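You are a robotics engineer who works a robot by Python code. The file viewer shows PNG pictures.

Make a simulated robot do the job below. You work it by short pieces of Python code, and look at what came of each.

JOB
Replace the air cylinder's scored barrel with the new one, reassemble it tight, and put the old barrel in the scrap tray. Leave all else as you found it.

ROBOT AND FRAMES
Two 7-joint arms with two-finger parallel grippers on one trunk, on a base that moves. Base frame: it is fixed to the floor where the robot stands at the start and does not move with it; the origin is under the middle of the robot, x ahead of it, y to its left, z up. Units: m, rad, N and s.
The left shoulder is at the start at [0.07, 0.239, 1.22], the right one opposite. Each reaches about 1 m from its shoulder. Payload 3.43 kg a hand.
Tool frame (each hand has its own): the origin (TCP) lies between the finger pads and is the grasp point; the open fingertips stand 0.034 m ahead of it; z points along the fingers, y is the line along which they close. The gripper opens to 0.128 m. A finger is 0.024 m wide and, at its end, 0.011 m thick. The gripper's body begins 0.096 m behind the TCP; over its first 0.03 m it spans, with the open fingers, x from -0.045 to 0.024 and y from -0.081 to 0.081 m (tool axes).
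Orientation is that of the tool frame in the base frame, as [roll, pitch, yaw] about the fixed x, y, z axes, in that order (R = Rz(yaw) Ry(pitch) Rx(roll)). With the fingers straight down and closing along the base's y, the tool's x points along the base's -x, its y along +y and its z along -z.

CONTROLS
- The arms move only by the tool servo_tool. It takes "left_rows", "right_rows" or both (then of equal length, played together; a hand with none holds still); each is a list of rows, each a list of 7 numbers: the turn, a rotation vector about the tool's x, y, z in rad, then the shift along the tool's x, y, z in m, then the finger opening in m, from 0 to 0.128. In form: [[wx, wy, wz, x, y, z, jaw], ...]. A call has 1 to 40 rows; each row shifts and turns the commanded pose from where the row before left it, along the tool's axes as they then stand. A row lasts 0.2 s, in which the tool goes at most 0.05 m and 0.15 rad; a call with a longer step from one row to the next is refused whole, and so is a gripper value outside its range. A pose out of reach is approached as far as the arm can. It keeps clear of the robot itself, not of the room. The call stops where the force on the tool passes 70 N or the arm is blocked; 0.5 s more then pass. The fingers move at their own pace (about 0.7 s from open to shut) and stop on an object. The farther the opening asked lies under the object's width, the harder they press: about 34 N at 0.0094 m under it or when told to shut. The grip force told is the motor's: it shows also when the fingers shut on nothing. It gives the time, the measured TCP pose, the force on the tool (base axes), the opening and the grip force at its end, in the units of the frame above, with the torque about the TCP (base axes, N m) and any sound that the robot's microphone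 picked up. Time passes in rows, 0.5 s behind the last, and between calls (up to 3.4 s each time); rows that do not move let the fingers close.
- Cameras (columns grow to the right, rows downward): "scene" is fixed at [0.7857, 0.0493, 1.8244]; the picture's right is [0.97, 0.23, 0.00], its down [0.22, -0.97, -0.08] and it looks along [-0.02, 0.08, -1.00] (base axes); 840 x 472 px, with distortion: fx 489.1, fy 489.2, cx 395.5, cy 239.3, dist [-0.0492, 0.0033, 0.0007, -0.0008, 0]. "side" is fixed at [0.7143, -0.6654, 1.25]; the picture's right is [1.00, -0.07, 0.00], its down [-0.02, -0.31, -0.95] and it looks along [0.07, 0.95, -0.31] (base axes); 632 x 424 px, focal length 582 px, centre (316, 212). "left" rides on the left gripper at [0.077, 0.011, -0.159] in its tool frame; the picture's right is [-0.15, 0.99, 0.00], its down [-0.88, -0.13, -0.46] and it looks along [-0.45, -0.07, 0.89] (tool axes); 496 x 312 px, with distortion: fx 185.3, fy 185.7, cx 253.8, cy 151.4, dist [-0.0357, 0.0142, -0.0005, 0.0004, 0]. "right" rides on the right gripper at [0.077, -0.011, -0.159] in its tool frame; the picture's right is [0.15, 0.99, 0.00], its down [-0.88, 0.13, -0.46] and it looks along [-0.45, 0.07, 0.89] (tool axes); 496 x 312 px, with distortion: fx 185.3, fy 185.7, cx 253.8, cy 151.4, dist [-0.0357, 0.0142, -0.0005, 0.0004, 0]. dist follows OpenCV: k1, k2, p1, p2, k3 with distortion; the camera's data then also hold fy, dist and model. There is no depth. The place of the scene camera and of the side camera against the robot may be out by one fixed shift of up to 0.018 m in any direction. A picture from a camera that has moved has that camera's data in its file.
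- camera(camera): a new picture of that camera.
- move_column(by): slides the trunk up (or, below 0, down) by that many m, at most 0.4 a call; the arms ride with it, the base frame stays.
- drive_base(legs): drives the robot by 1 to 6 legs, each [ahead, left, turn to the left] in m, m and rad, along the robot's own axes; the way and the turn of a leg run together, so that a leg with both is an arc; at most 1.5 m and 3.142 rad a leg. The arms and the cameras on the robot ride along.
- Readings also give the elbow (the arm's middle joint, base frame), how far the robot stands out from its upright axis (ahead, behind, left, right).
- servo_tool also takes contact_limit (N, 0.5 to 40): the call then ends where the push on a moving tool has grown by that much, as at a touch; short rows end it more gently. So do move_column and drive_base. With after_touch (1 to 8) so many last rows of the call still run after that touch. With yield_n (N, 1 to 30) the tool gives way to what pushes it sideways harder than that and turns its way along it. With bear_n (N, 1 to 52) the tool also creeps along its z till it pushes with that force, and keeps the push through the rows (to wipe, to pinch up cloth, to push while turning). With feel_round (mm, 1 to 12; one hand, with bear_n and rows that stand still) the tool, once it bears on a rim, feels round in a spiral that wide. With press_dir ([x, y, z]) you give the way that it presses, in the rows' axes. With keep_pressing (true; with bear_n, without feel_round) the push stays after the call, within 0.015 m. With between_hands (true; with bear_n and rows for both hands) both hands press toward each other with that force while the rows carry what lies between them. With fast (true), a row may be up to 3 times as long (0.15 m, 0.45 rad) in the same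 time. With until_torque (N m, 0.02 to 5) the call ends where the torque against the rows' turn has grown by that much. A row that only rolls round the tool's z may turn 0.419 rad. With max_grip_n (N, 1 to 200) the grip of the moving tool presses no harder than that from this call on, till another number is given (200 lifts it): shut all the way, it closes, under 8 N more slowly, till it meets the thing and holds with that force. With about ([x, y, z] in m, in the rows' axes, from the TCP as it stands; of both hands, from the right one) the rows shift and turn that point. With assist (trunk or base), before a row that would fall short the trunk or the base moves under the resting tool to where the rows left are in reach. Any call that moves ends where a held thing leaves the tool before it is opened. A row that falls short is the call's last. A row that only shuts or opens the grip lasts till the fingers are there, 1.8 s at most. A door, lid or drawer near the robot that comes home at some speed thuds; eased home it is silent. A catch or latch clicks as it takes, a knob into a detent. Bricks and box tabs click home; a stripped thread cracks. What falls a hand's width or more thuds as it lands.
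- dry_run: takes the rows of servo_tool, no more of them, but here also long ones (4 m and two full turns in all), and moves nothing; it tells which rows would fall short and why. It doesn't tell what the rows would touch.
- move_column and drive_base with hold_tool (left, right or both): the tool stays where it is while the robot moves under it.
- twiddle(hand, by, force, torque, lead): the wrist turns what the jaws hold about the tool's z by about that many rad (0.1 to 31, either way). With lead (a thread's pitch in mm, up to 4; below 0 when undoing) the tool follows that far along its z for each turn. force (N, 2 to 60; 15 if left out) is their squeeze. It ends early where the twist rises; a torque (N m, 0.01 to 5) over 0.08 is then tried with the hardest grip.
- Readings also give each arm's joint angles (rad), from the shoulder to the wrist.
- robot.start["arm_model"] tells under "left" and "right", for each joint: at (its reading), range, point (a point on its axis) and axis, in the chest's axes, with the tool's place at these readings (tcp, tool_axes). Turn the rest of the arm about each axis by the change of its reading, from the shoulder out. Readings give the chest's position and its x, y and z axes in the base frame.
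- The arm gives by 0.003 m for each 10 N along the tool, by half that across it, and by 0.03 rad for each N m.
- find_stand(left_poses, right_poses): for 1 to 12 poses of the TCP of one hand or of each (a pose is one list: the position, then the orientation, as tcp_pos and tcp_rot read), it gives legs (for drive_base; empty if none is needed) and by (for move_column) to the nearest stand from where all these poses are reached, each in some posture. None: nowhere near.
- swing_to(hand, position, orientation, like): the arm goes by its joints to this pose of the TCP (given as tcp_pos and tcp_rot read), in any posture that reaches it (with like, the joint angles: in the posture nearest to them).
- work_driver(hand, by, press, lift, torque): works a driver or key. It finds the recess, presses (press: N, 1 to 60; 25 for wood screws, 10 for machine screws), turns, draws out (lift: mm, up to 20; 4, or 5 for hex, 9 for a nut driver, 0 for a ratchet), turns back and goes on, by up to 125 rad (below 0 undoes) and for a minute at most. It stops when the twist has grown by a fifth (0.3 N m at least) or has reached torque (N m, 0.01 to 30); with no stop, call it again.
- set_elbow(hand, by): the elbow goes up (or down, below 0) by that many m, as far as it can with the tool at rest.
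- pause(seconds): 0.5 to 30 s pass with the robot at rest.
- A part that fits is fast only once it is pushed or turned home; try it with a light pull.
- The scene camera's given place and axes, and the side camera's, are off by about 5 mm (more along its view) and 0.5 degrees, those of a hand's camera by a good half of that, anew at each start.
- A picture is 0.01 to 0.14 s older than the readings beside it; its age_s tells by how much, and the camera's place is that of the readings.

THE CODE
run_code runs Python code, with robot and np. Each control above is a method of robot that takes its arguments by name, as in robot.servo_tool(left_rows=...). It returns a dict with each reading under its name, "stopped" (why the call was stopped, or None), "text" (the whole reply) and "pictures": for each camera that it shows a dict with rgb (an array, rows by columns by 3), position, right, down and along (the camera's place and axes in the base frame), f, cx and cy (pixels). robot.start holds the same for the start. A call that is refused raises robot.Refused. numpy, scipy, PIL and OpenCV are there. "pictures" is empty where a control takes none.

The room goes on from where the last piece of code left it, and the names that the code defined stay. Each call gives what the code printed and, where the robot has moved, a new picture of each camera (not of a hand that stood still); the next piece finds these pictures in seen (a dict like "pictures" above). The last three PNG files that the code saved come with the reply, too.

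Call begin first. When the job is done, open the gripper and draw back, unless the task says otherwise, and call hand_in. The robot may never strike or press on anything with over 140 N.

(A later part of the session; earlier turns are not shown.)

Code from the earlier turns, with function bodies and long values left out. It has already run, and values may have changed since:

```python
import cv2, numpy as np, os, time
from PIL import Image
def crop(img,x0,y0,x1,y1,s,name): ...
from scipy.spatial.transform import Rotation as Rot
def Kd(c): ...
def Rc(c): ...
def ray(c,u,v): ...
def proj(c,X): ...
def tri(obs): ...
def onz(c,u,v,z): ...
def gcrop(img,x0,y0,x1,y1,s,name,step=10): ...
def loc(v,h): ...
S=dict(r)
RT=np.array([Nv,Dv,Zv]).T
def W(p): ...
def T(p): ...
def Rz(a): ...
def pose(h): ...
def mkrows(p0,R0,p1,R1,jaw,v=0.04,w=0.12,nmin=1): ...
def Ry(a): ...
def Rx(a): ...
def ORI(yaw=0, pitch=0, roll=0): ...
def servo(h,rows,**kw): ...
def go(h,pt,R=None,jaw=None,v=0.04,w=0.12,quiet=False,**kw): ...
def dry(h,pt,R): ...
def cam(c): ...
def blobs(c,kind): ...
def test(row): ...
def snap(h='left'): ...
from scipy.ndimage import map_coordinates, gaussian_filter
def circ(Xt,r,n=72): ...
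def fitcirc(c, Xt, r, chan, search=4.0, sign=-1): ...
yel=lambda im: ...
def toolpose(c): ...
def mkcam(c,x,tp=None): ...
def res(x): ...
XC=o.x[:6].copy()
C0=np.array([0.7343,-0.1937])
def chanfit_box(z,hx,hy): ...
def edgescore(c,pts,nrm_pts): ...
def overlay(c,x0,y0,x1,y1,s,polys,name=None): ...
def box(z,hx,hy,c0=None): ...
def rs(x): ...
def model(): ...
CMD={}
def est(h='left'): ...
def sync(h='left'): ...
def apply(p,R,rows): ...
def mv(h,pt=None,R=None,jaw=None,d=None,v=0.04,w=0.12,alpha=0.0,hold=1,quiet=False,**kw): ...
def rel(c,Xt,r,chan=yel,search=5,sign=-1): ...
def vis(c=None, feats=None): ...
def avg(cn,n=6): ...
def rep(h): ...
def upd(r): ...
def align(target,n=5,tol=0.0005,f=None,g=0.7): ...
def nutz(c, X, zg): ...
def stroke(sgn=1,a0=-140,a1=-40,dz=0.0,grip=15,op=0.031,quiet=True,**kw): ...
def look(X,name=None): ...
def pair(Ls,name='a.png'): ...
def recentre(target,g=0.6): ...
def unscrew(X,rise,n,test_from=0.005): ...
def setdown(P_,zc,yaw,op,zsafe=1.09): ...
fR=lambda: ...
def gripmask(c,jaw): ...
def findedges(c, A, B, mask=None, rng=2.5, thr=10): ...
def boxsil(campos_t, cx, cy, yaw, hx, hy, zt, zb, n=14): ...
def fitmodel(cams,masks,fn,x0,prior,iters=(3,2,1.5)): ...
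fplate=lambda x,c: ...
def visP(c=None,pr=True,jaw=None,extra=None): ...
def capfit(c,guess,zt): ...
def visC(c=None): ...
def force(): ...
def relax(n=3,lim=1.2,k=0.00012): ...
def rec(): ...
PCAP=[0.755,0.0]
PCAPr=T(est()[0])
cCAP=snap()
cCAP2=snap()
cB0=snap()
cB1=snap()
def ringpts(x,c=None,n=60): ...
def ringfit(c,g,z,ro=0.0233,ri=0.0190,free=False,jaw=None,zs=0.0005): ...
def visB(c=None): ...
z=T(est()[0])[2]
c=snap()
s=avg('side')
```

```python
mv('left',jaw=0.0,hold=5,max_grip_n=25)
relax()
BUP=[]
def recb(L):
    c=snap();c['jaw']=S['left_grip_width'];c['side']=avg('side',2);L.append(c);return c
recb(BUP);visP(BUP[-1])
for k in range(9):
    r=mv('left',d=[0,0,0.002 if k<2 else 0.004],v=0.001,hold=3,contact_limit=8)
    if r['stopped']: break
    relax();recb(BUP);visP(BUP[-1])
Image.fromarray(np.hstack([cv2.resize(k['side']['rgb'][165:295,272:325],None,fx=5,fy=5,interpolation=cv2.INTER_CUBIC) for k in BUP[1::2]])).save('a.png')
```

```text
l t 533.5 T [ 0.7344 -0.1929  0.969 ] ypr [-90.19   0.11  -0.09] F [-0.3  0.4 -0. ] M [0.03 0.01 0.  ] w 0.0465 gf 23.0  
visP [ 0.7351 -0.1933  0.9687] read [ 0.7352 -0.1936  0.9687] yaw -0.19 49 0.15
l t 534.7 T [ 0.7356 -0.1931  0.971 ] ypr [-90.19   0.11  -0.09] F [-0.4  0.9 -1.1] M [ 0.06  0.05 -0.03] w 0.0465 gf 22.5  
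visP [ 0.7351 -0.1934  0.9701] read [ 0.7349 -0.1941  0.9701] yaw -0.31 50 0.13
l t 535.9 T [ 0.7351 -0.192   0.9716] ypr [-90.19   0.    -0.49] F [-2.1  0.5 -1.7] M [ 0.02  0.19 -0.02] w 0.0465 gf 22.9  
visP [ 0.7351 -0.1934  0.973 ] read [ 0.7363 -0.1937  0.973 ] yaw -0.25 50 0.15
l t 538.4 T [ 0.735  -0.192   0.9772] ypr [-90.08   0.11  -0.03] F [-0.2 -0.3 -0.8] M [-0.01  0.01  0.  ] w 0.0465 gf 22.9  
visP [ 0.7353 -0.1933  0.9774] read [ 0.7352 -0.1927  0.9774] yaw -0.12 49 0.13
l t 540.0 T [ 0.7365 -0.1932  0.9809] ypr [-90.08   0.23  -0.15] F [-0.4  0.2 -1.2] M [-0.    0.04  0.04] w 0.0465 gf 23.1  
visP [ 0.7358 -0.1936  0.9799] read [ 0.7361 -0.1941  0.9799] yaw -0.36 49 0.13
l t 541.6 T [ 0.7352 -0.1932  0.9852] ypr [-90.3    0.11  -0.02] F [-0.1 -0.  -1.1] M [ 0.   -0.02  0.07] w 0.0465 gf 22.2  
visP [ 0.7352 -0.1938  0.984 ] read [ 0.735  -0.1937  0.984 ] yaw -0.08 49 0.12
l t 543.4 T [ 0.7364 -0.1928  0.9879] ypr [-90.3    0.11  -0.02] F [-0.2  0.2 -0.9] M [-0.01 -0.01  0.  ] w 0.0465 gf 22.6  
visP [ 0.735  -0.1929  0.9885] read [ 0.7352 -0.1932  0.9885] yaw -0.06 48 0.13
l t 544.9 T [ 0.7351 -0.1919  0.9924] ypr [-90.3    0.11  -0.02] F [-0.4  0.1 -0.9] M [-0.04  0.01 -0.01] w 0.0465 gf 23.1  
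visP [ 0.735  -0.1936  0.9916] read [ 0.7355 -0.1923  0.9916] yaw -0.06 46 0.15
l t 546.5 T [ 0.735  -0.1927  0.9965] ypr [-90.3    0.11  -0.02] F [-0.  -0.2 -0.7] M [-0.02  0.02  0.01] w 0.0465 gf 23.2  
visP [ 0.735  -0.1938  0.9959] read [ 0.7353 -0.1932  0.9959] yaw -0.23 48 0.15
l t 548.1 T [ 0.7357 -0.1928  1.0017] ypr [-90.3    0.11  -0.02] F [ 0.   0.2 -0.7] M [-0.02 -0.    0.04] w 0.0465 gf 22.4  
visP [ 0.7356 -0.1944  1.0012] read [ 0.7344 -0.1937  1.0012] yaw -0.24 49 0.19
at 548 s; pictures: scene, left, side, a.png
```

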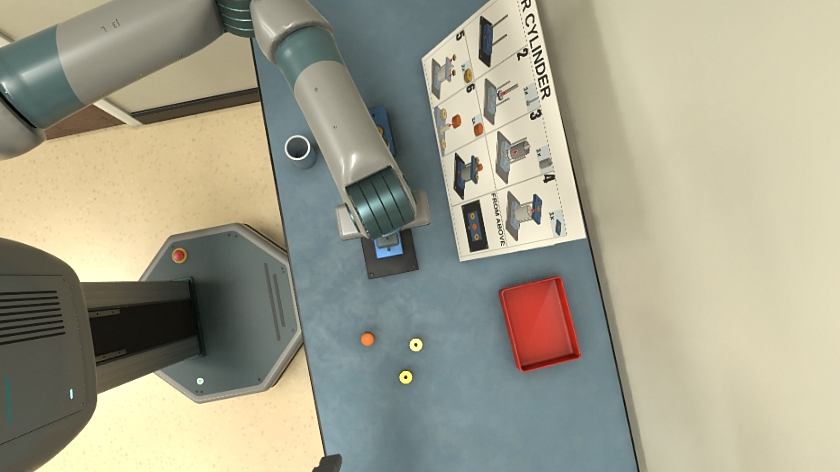

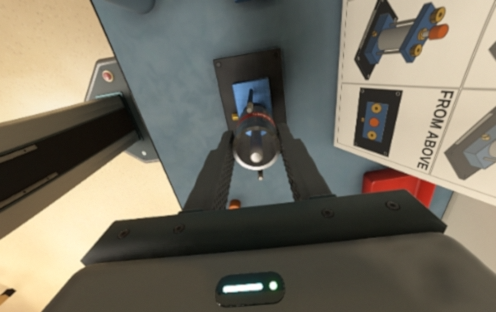

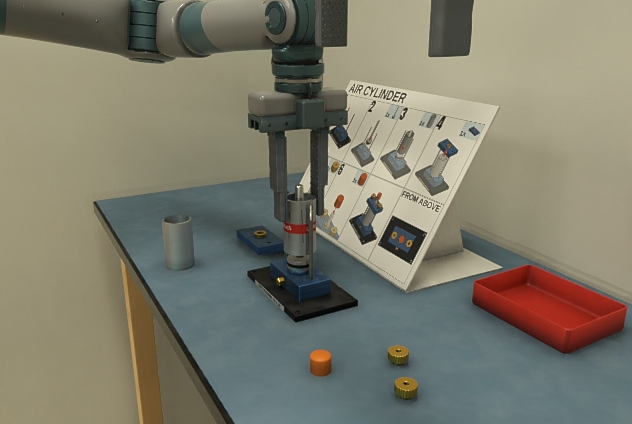

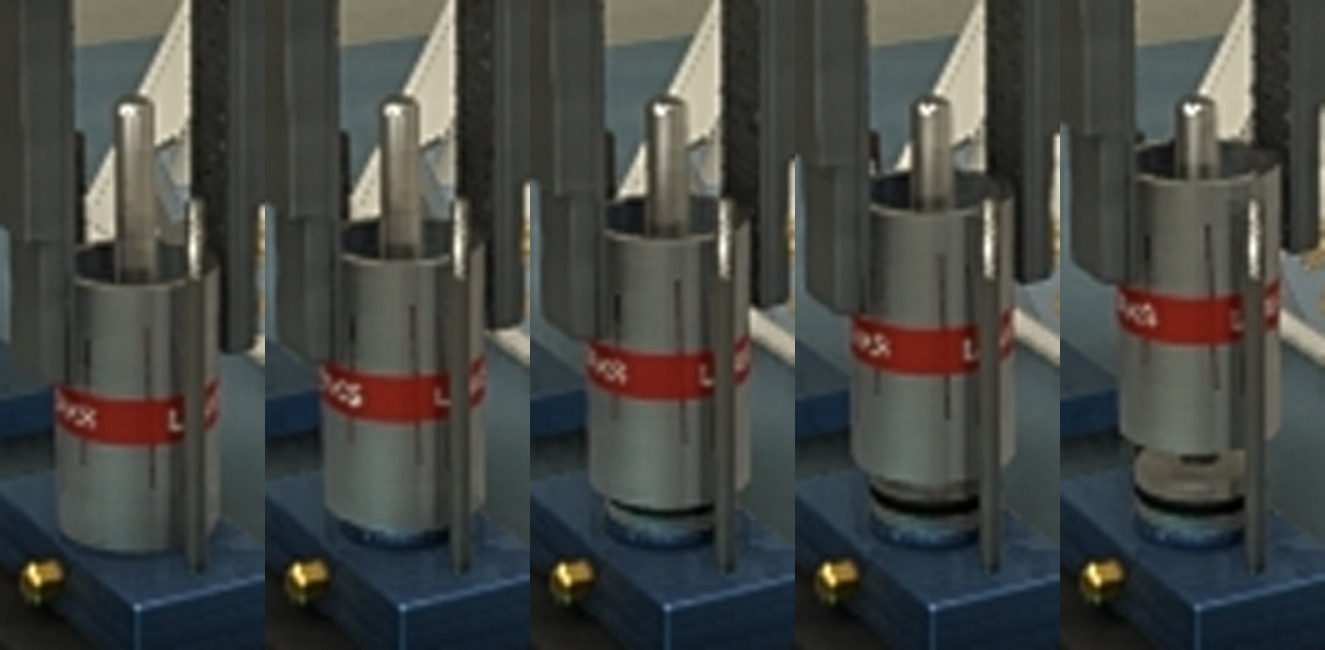

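```python
for k in range(4):
    r=mv('left',d=[0,0,0.032],v=0.004,hold=1,contact_limit=4)
    if r['stopped']: break
    recentre([0.7350,-0.1935,T(est()[0])[2]],0.7)
s=avg('side');gcrop(s['rgb'],250,100,350,300,5,'a.png'); PIS0=s
for y in(-90,-45,0):
    print(y);dry('left',[0.975,-0.40,1.05],ORI(y))
for pt,yw in [([0.975,-0.40,0.94],-45)]:
    print(robot.find_stand(left_poses=[list(map(float,W(pt)))+list(map(float,Rot.from_matrix(ORI(yw)).as_euler('xyz')))]))
```

```text
l t 550.2 T [ 0.7345 -0.1928  1.0325] ypr [-90.3    0.11  -0.09] F [-0.3 -0.4 -1.7] M [-0.   -0.03 -0.02] w 0.0465 gf 22.6  
l t 552.9 T [ 0.7355 -0.1943  1.0664] ypr [-90.3    0.23  -0.02] F [ 0.4  0.5 -1.6] M [ 0.02 -0.01 -0.01] w 0.0465 gf 23.4  
l t 555.5 T [ 0.7344 -0.1921  1.0964] ypr [-90.13   0.17  -0.03] F [ 0.8  1.  -1. ] M [-0.01  0.02 -0.01] w 0.0465 gf 23.0  
l t 558.1 T [ 0.7366 -0.1936  1.1301] ypr [-90.25   0.23  -0.09] F [-0.1 -0.1 -0.8] M [-0.03  0.01 -0.03] w 0.0465 gf 22.7  
-90
left hand would fall short: row 6, 7 (row 6: the arm is stretched; short by 0.019 m and 0.0 rad; no clear posture reaches the last pose from here; it does with the base 0.2 m ahead and 0.0 to the left; with assist the robot looks for a place from which the rows are in reach)
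-45
left hand would fall short: row 6, 7 (row 6: the arm is stretched; short by 0.019 m and 0.052 rad; no clear posture reaches the last pose from here; it does with the base 0.2 m ahead and 0.0 to the left; with assist the robot looks for a place from which the rows are in reach)
0
left hand would fall short: row 10, 11 (row 10: the arm is stretched; short by 0.032 m and 0.14 rad; no clear posture reaches the last pose from here; it does with the base 0.2 m ahead and 0.0 to the left; with assist the robot looks for a place from which the rows are in reach)
{'stopped': None, 'text': 'legs: [[0.225, -0.075, 0.0]]\nby: 0.0', 'legs': [[0.225, -0.075, 0.0]], 'by': 0.0, 'pictures': {}}
at 559 s; pictures: scene, left, side, a.png
```

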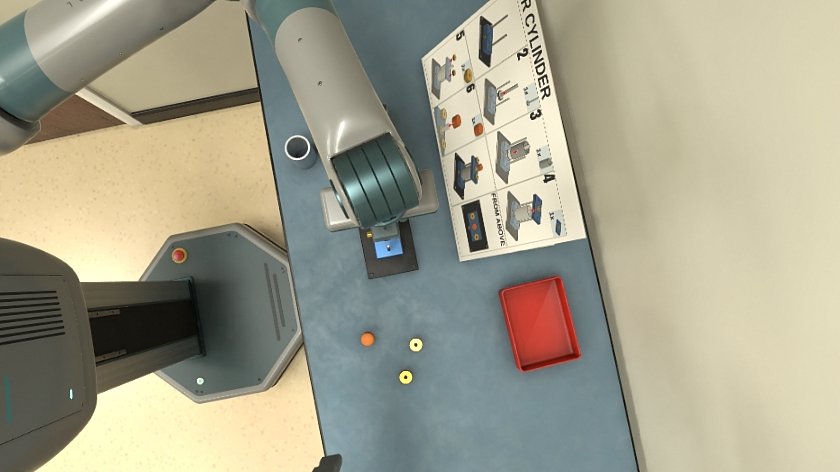

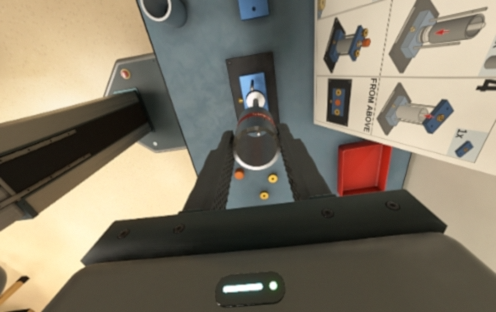

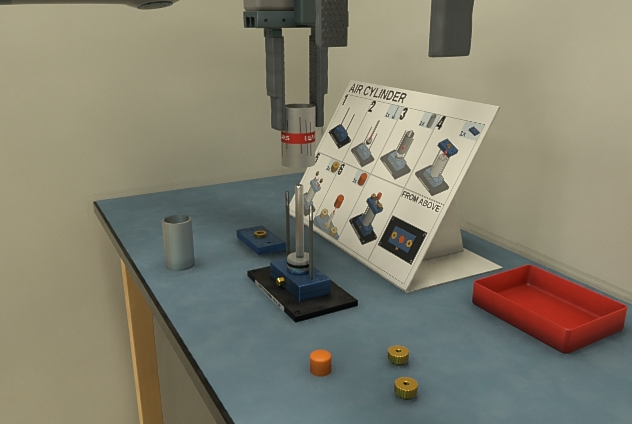

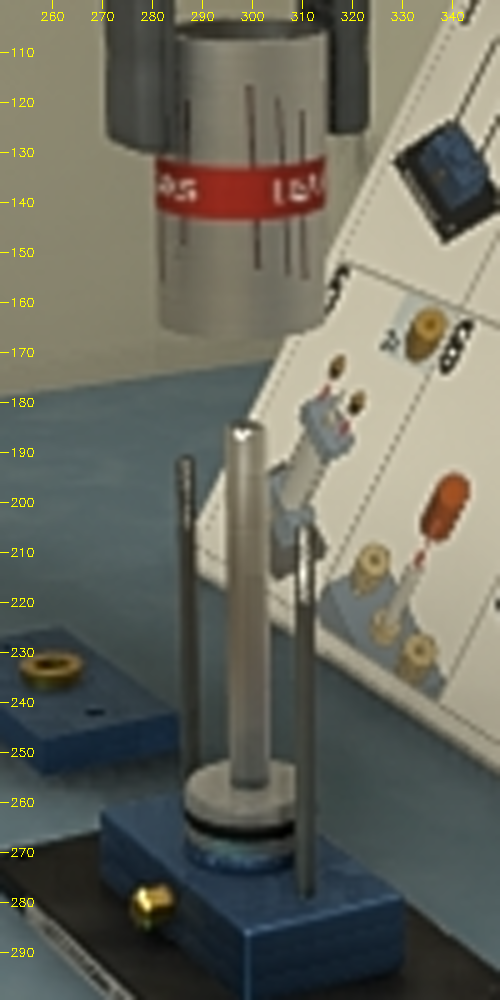

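```python
POLD=[0.60,-0.46]
dry('left',POLD+[0.95],ORI(-90))
POLD=[0.60,-0.33]
mv('left',POLD+[1.13],ORI(-90),v=0.025,alpha=0.5)
mv('left',POLD+[0.98],v=0.02,alpha=0.5)
mv('left',POLD+[0.945],v=0.006,alpha=0.5)
r=mv('left',d=[0,0,-0.02],v=0.001,contact_limit=3)
POLDr=T(est()[0]);print(POLDr)
if r['stopped']:
    mv('left',jaw=0.064,hold=5); cOLD=snap()
    mv('left',d=[0,0,0.05],v=0.008)
    mv('left',POLD+[1.10],alpha=0.4)
```

```text
left hand would fall short: row 7 (row 7: the arm would meet the other arm; short by 0.031 m and 0.0 rad; the last pose is in reach with the trunk moved by 0.05 m; with assist the robot looks for a place from which the rows are in reach)
l t 561.0 T [ 0.6004 -0.3277  1.1279] ypr [-90.08  -0.17  -0.02] F [ 0.5 -0.  -1.6] M [-0.03  0.01 -0.03] w 0.0465 gf 22.7  
l t 563.3 T [ 0.6001 -0.3333  0.9801] ypr [-90.19  -0.06  -0.02] F [-0.2 -0.6 -1. ] M [-0.    0.02 -0.02] w 0.0465 gf 22.7  
l t 565.0 T [ 0.6026 -0.3289  0.9451] ypr [-90.19  -0.06  -0.02] F [-0.1 -0.4 -0.9] M [0.01 0.04 0.  ] w 0.0465 gf 22.9  
l t 568.4 T [ 0.6007 -0.3298  0.9341] ypr [-90.19  -0.06  -0.09] F [-0.4 -0.8  0.6] M [ 0.   -0.02  0.02] w 0.0465 gf 22.9 STOP stopped in row 15 (left hand): the force on the tool changed by as much as was asked; the commanded pose now l 
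[ 0.6013 -0.3304  0.9343]
l t 569.9 T [ 0.6008 -0.3302  0.9351] ypr [-90.19  -0.06  -0.09] F [-0.1  0.   0. ] M [ 0.04  0.01 -0.02] w 0.0645 gf 0.0  
l t 571.8 T [ 0.5995 -0.329   0.9849] ypr [-90.19  -0.06  -0.09] F [ 0.  -0.2 -0.4] M [0.   0.01 0.03] w 0.0645 gf 0.0  
l t 573.2 T [ 0.6006 -0.3286  1.0992] ypr [-90.19  -0.06  -0.09] F [0.8 1.  0.2] M [-0.03 -0.01  0.  ] w 0.0645 gf 0.1
at 573 s; pictures: scene, left, side
```

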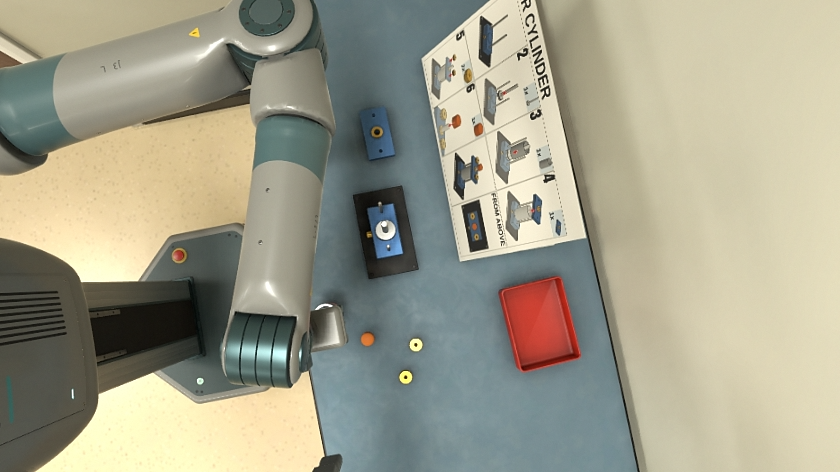

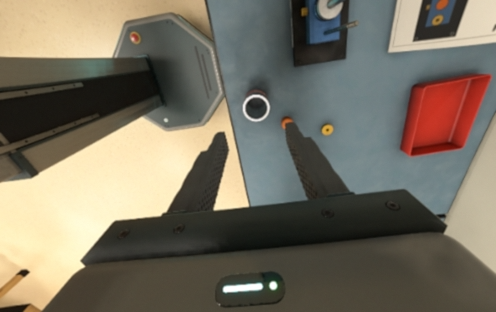

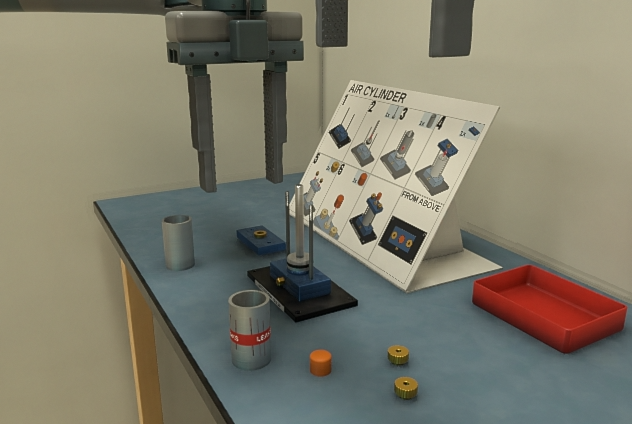

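```python
mv('left',[C0[0],C0[1]-0.045,1.075],ORI(-90),jaw=0.1,alpha=0.4)
cP0=snap()
mv('left',[C0[0],C0[1],1.075],ORI(-90),alpha=0.4)
cP1=snap()
Image.fromarray(np.hstack([cv2.resize(k['rgb'][y:y+100,215:290],None,fx=9,fy=9,interpolation=cv2.INTER_CUBIC) for k,y in ((cP0,30),(cP1,60))])).save('a.png')
sP=avg('side');gcrop(sP['rgb'],270,235,330,290,14,'b.png')
PNEW=[0.605,-0.013]
mv('left',PNEW+[1.08],alpha=0.4,jaw=0.07);print(T(S['left_elbow']))
mv('left',PNEW+[1.0],alpha=0.4)
c=snap();gcrop(c['rgb'],205,70,305,170,8,'c.png')
print(ringfit(c,PNEW,0.933,free=True))
```

```text
l t 574.9 T [ 0.7351 -0.2365  1.0721] ypr [-90.19  -0.11  -0.21] F [ 0.5  0.6 -0.5] M [-0.    0.02 -0.04] w 0.1006 gf 0.0  
l t 576.0 T [ 0.7331 -0.1927  1.0748] ypr [-89.56  -0.06  -0.15] F [0.  0.3 0.3] M [-0.01 -0.01 -0.03] w 0.1006 gf 0.1  
l t 578.4 T [ 0.6055 -0.0136  1.0806] ypr [-89.56  -0.06  -0.21] F [0.1 0.7 0. ] M [-0.   -0.01  0.01] w 0.0696 gf 0.0  
[0.4786 0.2983 1.2806]
l t 579.9 T [ 0.6038 -0.0139  0.9999] ypr [-89.56  -0.06  -0.21] F [-0.3  0.  -0.3] M [-0.02 -0.   -0.01] w 0.0696 gf 0.1  
(array([ 0.6041, -0.0168,  0.933 ,  0.0236,  0.0193]), np.int64(120), np.float64(0.06292824257326163))
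at 580 s; pictures: scene, left, side, a.png, b.png, c.png
```

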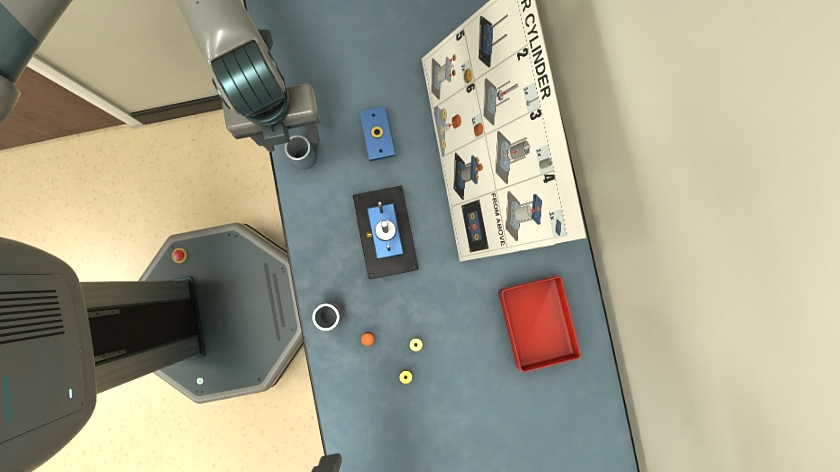

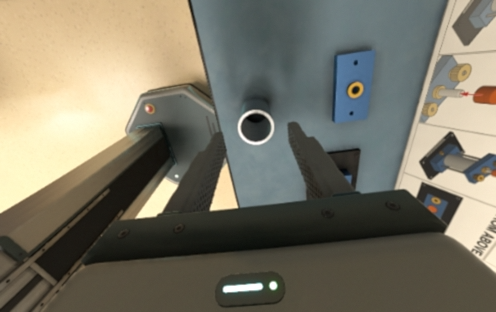

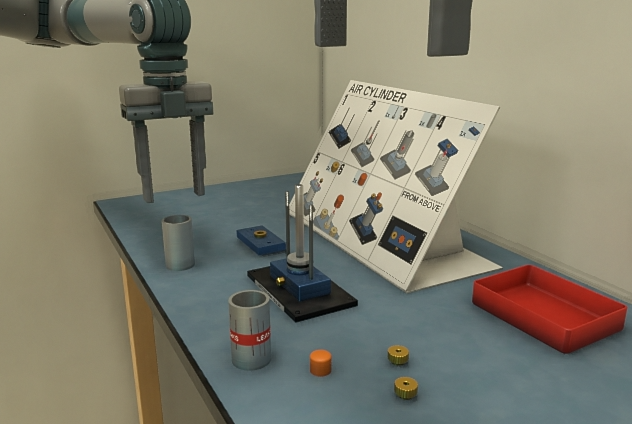

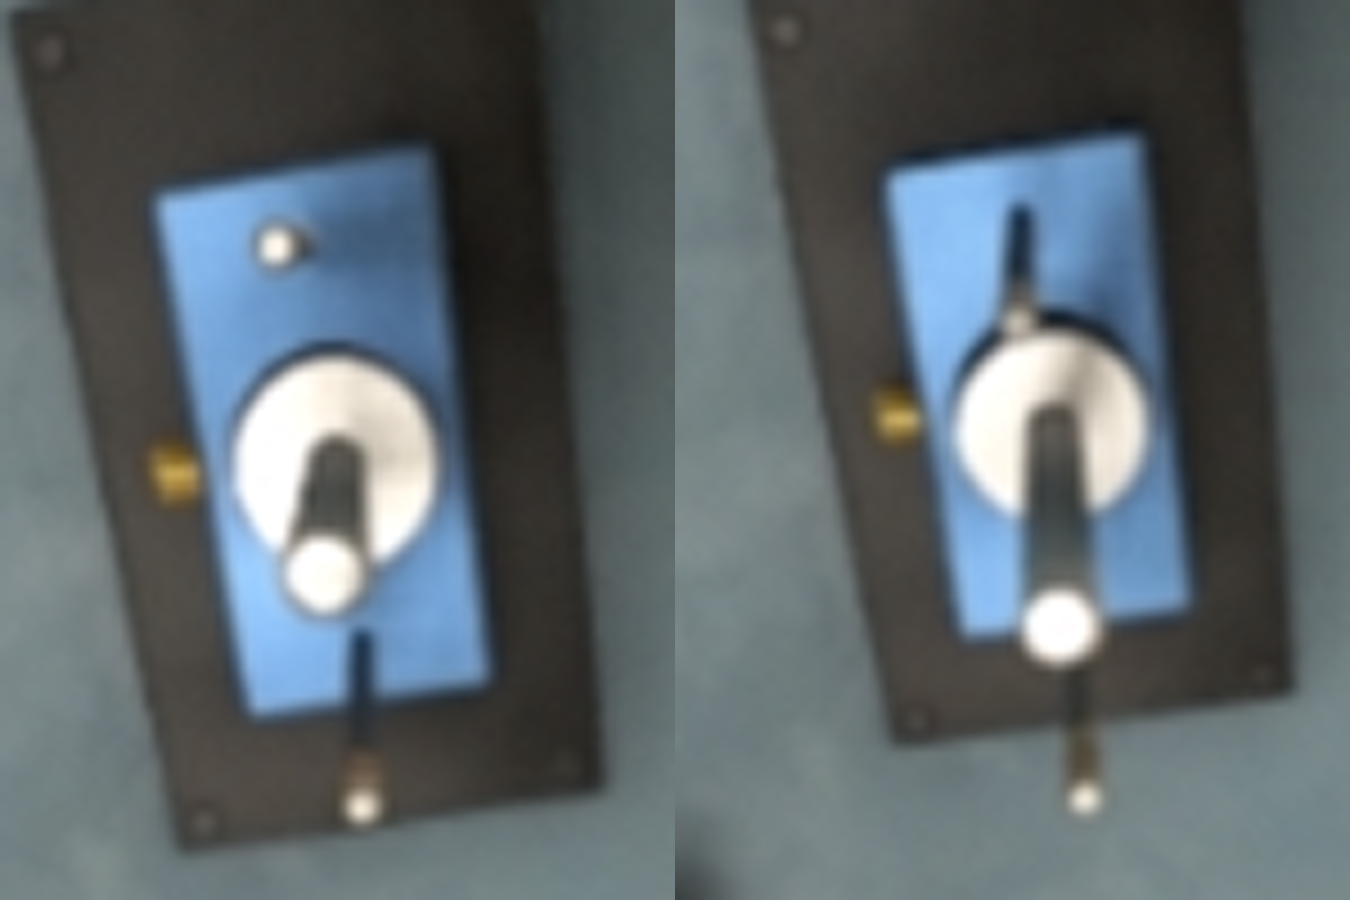

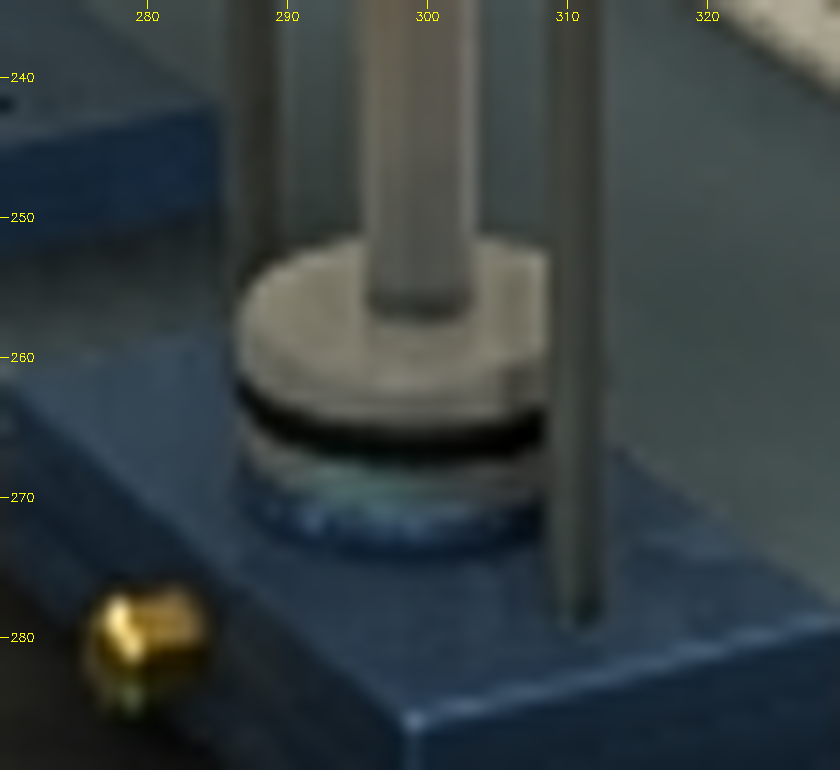

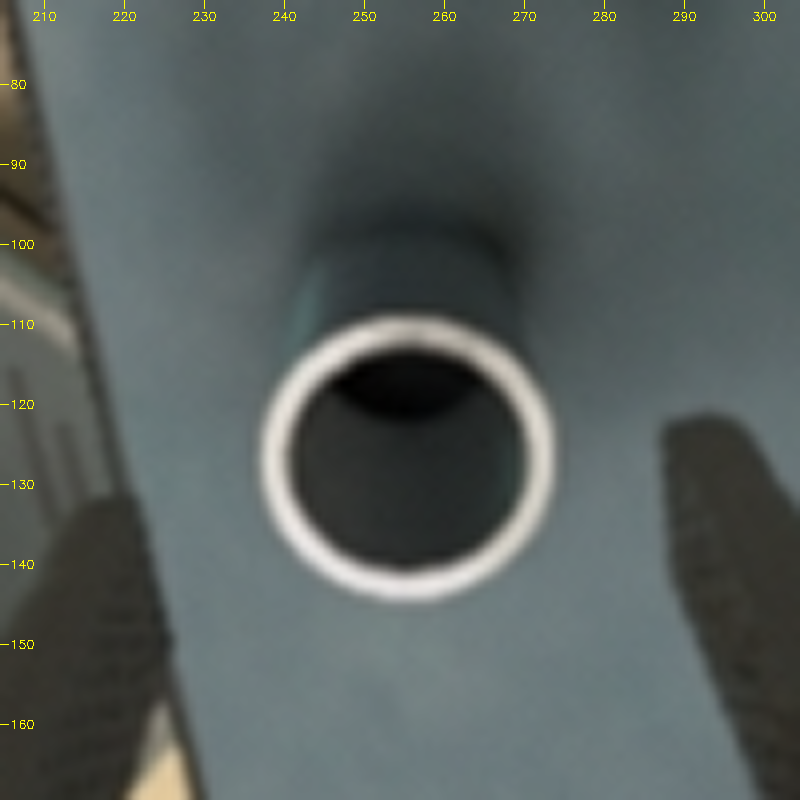

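```python
def discpts(x,c=None,n=60):
    cx,cy,z,r=x; t=np.linspace(0,2*np.pi,n,endpoint=False)
    return np.c_[cx+r*np.cos(t),cy+r*np.sin(t),z+0*t]@RT.T,np.c_[cx+r*np.cos(t+.02),cy+r*np.sin(t+.02),z+0*t]@RT.T
for c in (cP0,cP1):
    cc=mkcam(c,XC);m=gripmask(c,0.1);off=visP(c,jaw=0.1)-T(toolpose(c)[0])
    x,n_,md,sg=fitmodel([cc],[m],discpts,[C0[0],C0[1],0.908,0.0188],np.array([.003,.003,.0003,.002]),iters=(2,1.5))
    xb,n2,md2,sg=fitmodel([cc],[m],lambda y,k:fplate([y[0],y[1],0,y[2],y[3],.887,.887],k),[C0[0],C0[1],.026,.05],np.array([.003,.003,.002,.002]))
    xr,n3,md3,sg=fitmodel([cc],[m],discpts,[C0[0],C0[1],1.019,0.0052],np.array([.003,.003,.0003,.002]),iters=(2,1.5))
    print('piston',x[:2]+off[:2],x[3],n_,md,'block',xb[:2]+off[:2],xb[2:],md2,'rod',xr[:2]+off[:2],xr[3])
NB=np.array([0.6041,-0.0168])
def visN(c=None):
    c=snap() if c is None else c
    x,n_,md=ringfit(c,NB,0.933); p=T(toolpose(c)[0]); q=p-np.r_[x[:2]-NB,0]
    print('visN',q,'read',p,x[2:],n_,round(md,2)); return q
def level(yaw,n=3,tol=0.0025):
    for i in range(n):
        Rm_=est()[1]; e=Rot.from_matrix(Rm_.T@ORI(yaw)).as_rotvec()
        print('level',np.degrees(e).round(2))
        if np.linalg.norm(e)<tol: return
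        mv('left',R=CMD['left'][1]@Rot.from_rotvec(0.8*e).as_matrix(),quiet=True,hold=2)
level(-90)
align(NB,f=visN,n=2)
z=T(est()[0])[2]
mv('left',d=[0,0,0.934-z],v=0.005,contact_limit=3,jaw=0.062)
level(-90)
align(NB,f=visN,n=4)
c=snap();gcrop(c['rgb'],205,90,305,190,8,'c.png')
```

```text
visP [ 0.7345 -0.2369  1.0721] read [ 0.7348 -0.2362  1.0721] yaw -0.08 83 0.13
piston [ 0.7349 -0.1948] 0.018279294491840323 51 0.0340507415652071 block [ 0.7342 -0.194 ] [0.0251 0.0486] 0.12418919163720621 rod [ 0.7352 -0.1943] 0.004215789480384124
visP [ 0.7332 -0.1933  1.0751] read [ 0.7325 -0.192   1.0751] yaw -0.03 84 0.13
piston [ 0.735  -0.1949] 0.01834934075869109 52 0.019595065010035308 block [ 0.7341 -0.1942] [0.0251 0.0488] 0.11624202046916103 rod [ 0.7352 -0.1948] 0.004879500385260726
level [-0.21  0.1   0.36]
level [ 0.18  0.28 -0.15]
level [ 0.32 -0.29 -0.2 ]
visN [ 0.6048 -0.0147  1.0018] read [ 0.6041 -0.013   1.0018] [0.9331 0.0236 0.0193] 120 0.07
visN [ 0.6044 -0.0163  1.0009] read [ 0.6039 -0.0157  1.0009] [0.9331 0.0236 0.0193] 120 0.07
visN [ 0.603  -0.017   1.0002] read [ 0.6028 -0.0166  1.0002] [0.933  0.0235 0.0192] 120 0.07
l t 586.6 T [ 0.6036 -0.0156  0.9356] ypr [-89.67  -0.17  -0.44] F [0.  0.5 0.5] M [-0.02 -0.01  0.  ] w 0.0618 gf 0.0  
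level [-0.37  0.18  0.33]
level [ 0.08 -0.26 -0.13]
level [ 0.08 -0.26 -0.13]
visN [ 0.6037 -0.0155  0.9353] read [ 0.6038 -0.015   0.9353] [0.933  0.0234 0.0195] 114 0.08
visN [ 0.6042 -0.0168  0.9351] read [ 0.6046 -0.0155  0.9351] [0.933  0.0233 0.0194] 113 0.09
at 589 s; pictures: scene, left, side, c.png
```

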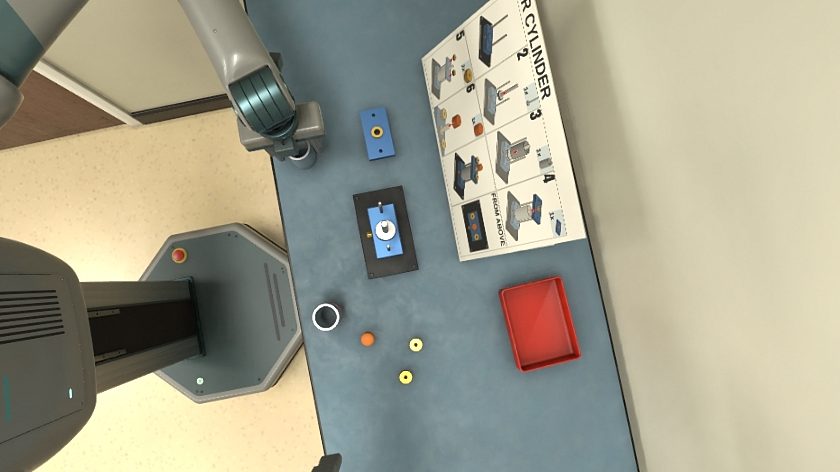

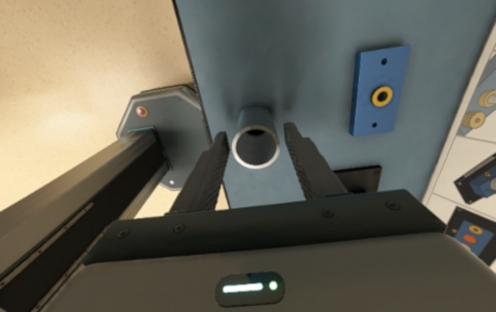

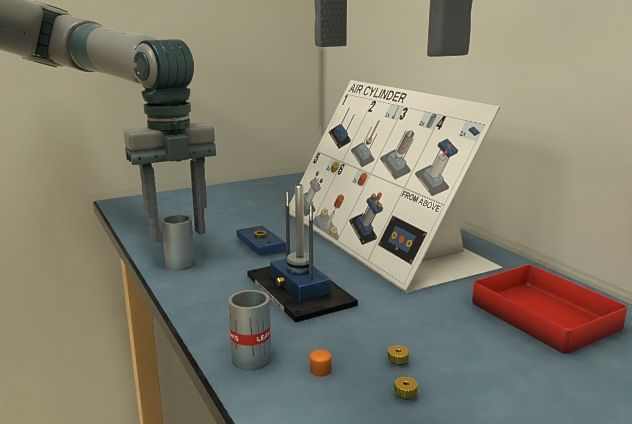

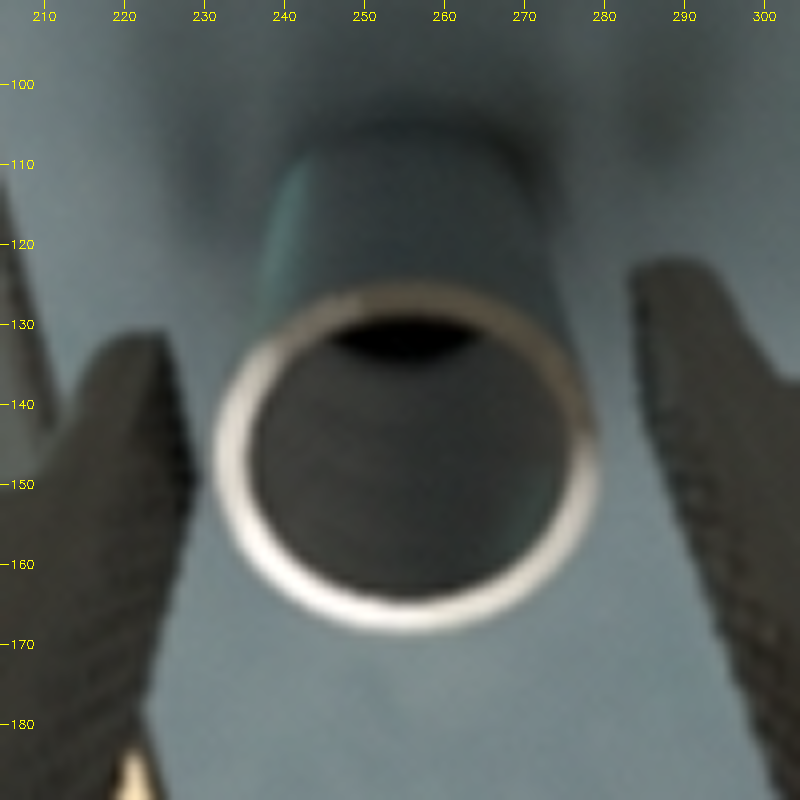

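```python
mv('left',jaw=0.0,hold=5,max_grip_n=25)
ZN0=T(est()[0])[2]
mv('left',d=[0,0,0.02],v=0.004)
def inhand_ring(c,zt=0.001,jaw=0.0465):
    # ring centre in the tool frame (tool held as if at yaw -90, upright)
    tp=(W([0,0,1.0]),ORI(-90)); cc=mkcam(c,XC,tp); m=gripmask(c,jaw-0.004)
    x,n_,md,sg=fitmodel([cc],[None],ringpts,[0,0,1.0-zt,.0233,.0195],np.array([.003,.003,1e-5,.0005,.0005]),iters=(2,1.5,1.3))
    return (x[:2]*1000).round(2),x[3:],n_,round(md,2)
c=snap();print('new',inhand_ring(c,ZN0-0.933),ZN0)
for k in BUP[:4]+BUP[-1:]: print('old',inhand_ring(k,0.0012))
mv('left',PNEW+[1.135],v=0.025,alpha=0.4)
mv('left',[0.7353,-0.1938,1.13],v=0.02,alpha=0.4)
level(-90)
c=snap();print('new',inhand_ring(c,ZN0-0.933));visP(c)
gcrop(c['rgb'],205,50,305,190,7,'c.png')
s=avg('side');gcrop(s['rgb'],250,100,350,300,5,'a.png')
```

```text
l t 591.4 T [ 0.6049 -0.0162  0.9359] ypr [-89.67  -0.29  -0.21] F [-0.1 -0.2  0.1] M [ 0.   -0.04 -0.01] w 0.0463 gf 20.4  
l t 593.0 T [ 0.6035 -0.0159  0.9546] ypr [-89.67  -0.29  -0.21] F [-0.4  0.1 -1.3] M [ 0.    0.01 -0.01] w 0.0463 gf 20.4  
new (array([ 0.15, -0.08]), array([0.0234, 0.0195]), np.int64(108), np.float64(0.08)) 0.9352518622704193
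old (array([ 0.16, -0.86]), array([0.0233, 0.0195]), np.int64(91), np.float64(0.18))
old (array([ 0.16, -0.8 ]), array([0.0234, 0.0196]), np.int64(90), np.float64(0.17))
old (array([ 0.1 , -0.83]), array([0.0234, 0.0195]), np.int64(92), np.float64(0.18))
old (array([ 0.14, -0.74]), array([0.0233, 0.0196]), np.int64(91), np.float64(0.17))
old (array([ 0.08, -0.78]), array([0.0234, 0.0195]), np.int64(88), np.float64(0.1))
l t 595.1 T [ 0.6057 -0.0139  1.1376] ypr [-89.67  -0.29  -0.21] F [ 0.1 -0.1  0.1] M [-0.04  0.01 -0.01] w 0.0463 gf 20.3  
l t 598.2 T [ 0.7342 -0.1944  1.1313] ypr [-89.67  -0.29  -0.15] F [-0.2  0.2 -1. ] M [-0.   -0.01 -0.02] w 0.0463 gf 20.0  
level [-0.13  0.22  0.34]
level [-0.26  0.11 -0.07]
level [ 0.23  0.27 -0.09]
new (array([ 0.17, -0.12]), array([0.0233, 0.0195]), np.int64(93), np.float64(0.18))
visP [ 0.7343 -0.1946  1.131 ] read [ 0.7336 -0.1938  1.131 ] yaw -0.08 72 0.14
at 601 s; pictures: scene, left, side, c.png, a.png
```

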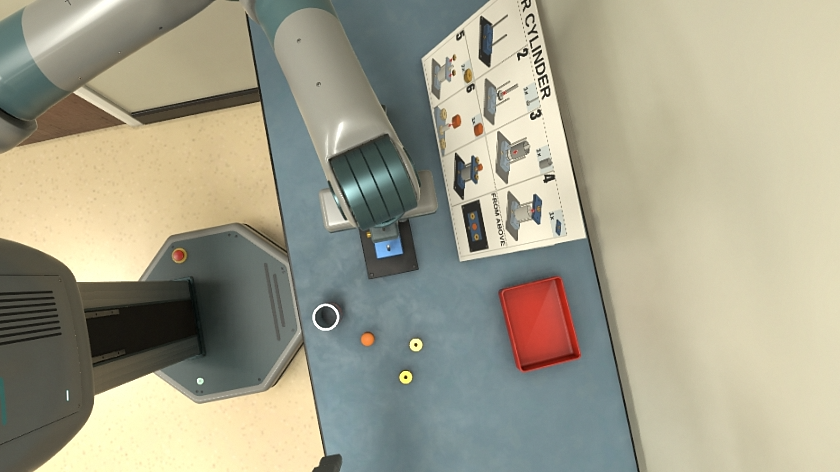

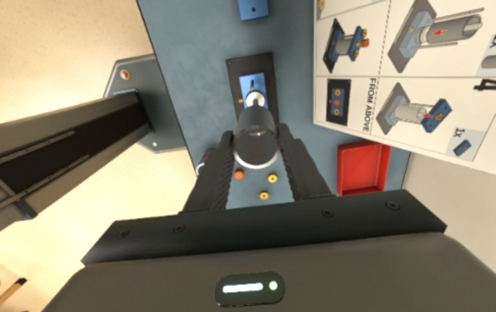

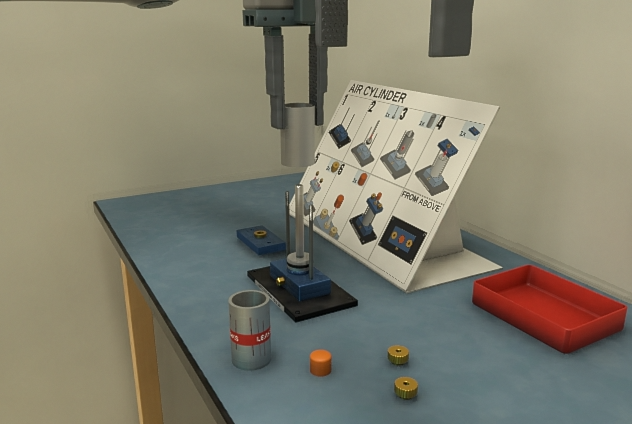

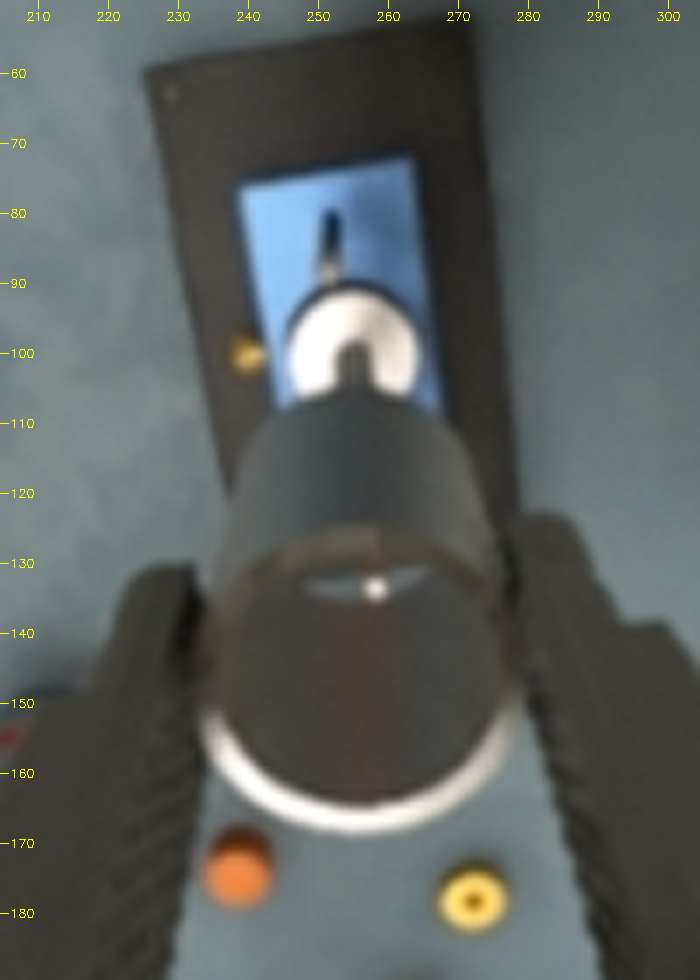

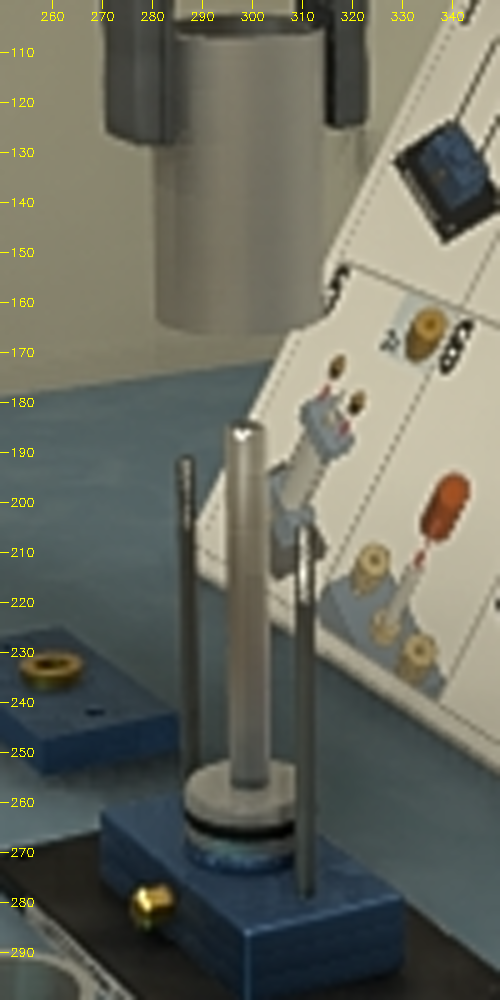

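```python
TG=[0.7348,-0.1946]
for zt in(1.09,1.04,0.998):
    z=T(est()[0])[2]
    r=mv('left',d=[0,0,zt-z],v=0.004,contact_limit=3)
    assert not r['stopped']
    align(TG,f=visP,n=2 if zt>1 else 5,tol=0.0008 if zt>1 else 0.0004)
BDN=[];recb(BDN)
for k in range(7):
    r=mv('left',d=[0,0,-0.002],v=0.001,hold=2,contact_limit=3)
    recb(BDN);p=visP(BDN[-1])
    if r['stopped']: break
    e=np.r_[np.array(TG)-p[:2],0]
    if np.linalg.norm(e)>0.0006: mv('left',d=0.5*e,quiet=True)
Image.fromarray(np.hstack([cv2.resize(k['side']['rgb'][165:295,272:325],None,fx=5,fy=5,interpolation=cv2.INTER_CUBIC) for k in BDN[::2]+BDN[-1:]])).save('a.png')
```

```text
l t 603.5 T [ 0.7336 -0.1946  1.0914] ypr [-90.13   0.29   0.15] F [-0.1  0.4 -2.1] M [-0.03 -0.03 -0.04] w 0.0463 gf 20.2  
visP [ 0.7342 -0.195   1.0914] read [ 0.7329 -0.195   1.0914] yaw -0.26 59 0.14
l t 606.7 T [ 0.7328 -0.193   1.0382] ypr [-90.13   0.29   0.26] F [-0.1 -0.2 -0.5] M [0.02 0.01 0.  ] w 0.0463 gf 20.5  
visP [ 0.7335 -0.194   1.0379] read [ 0.7331 -0.1941  1.0379] yaw -0.24 52 0.12
visP [ 0.7345 -0.1947  1.037 ] read [ 0.7343 -0.1947  1.037 ] yaw -0.08 52 0.13
l t 610.0 T [ 0.7355 -0.1942  1.    ] ypr [-90.08   0.34   0.21] F [-0.6  0.5 -0.8] M [ 0.02 -0.03  0.  ] w 0.0463 gf 20.1  
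visP [ 0.7347 -0.1949  0.9993] read [ 0.7346 -0.1947  0.9993] yaw -0.23 51 0.15
l t 611.0 T [ 0.734  -0.1946  0.9955] ypr [-90.08   0.34   0.09] F [-0.2  0.1 -0.8] M [-0.04 -0.    0.02] w 0.0463 gf 20.4  
visP [ 0.734  -0.1952  0.997 ] read [ 0.7341 -0.195   0.997 ] yaw -0.28 50 0.16
l t 612.5 T [ 0.7349 -0.1944  0.9948] ypr [-90.19   0.29   0.32] F [-0.2  0.1 -1. ] M [ 0.02 -0.01  0.  ] w 0.0463 gf 20.4  
visP [ 0.7345 -0.195   0.9947] read [ 0.7344 -0.1951  0.9947] yaw -0.22 46 0.13
l t 613.5 T [ 0.735  -0.1936  0.9922] ypr [-90.3    0.29   0.21] F [ 0.2  0.5 -1.2] M [-0.05  0.02 -0.01] w 0.0463 gf 19.7  
visP [ 0.7343 -0.1942  0.9928] read [ 0.7347 -0.194   0.9928] yaw -0.42 47 0.13
l t 614.5 T [ 0.7347 -0.1917  0.9915] ypr [-90.19   0.34   0.15] F [-0.3  0.  -1.2] M [0.   0.03 0.  ] w 0.0463 gf 20.3  
visP [ 0.7348 -0.1935  0.9909] read [ 0.7345 -0.1917  0.9909] yaw -0.27 49 0.15
l t 616.0 T [ 0.734  -0.195   0.9901] ypr [-90.19   0.34   0.15] F [-0.2  0.5 -0.9] M [-0.01 -0.01  0.03] w 0.0463 gf 20.1  
visP [ 0.7352 -0.1943  0.9893] read [ 0.7353 -0.1944  0.9893] yaw -0.43 48 0.19
l t 617.0 T [ 0.7345 -0.1949  0.9879] ypr [-90.19   0.34   0.15] F [ 0.1  0.  -1.2] M [-0.01 -0.02  0.  ] w 0.0463 gf 20.3  
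visP [ 0.7347 -0.1941  0.9876] read [ 0.7352 -0.1939  0.9876] yaw -0.41 51 0.15
l t 618.0 T [ 0.7331 -0.1938  0.9844] ypr [-90.13   0.4    0.38] F [ 0.7 -0.1 -1.3] M [ 0.01 -0.04 -0.02] w 0.0463 gf 19.5  
visP [ 0.7338 -0.1948  0.984 ] read [ 0.7344 -0.1953  0.984 ] yaw -0.06 51 0.23
at 619 s; pictures: scene, left, side, a.png
```

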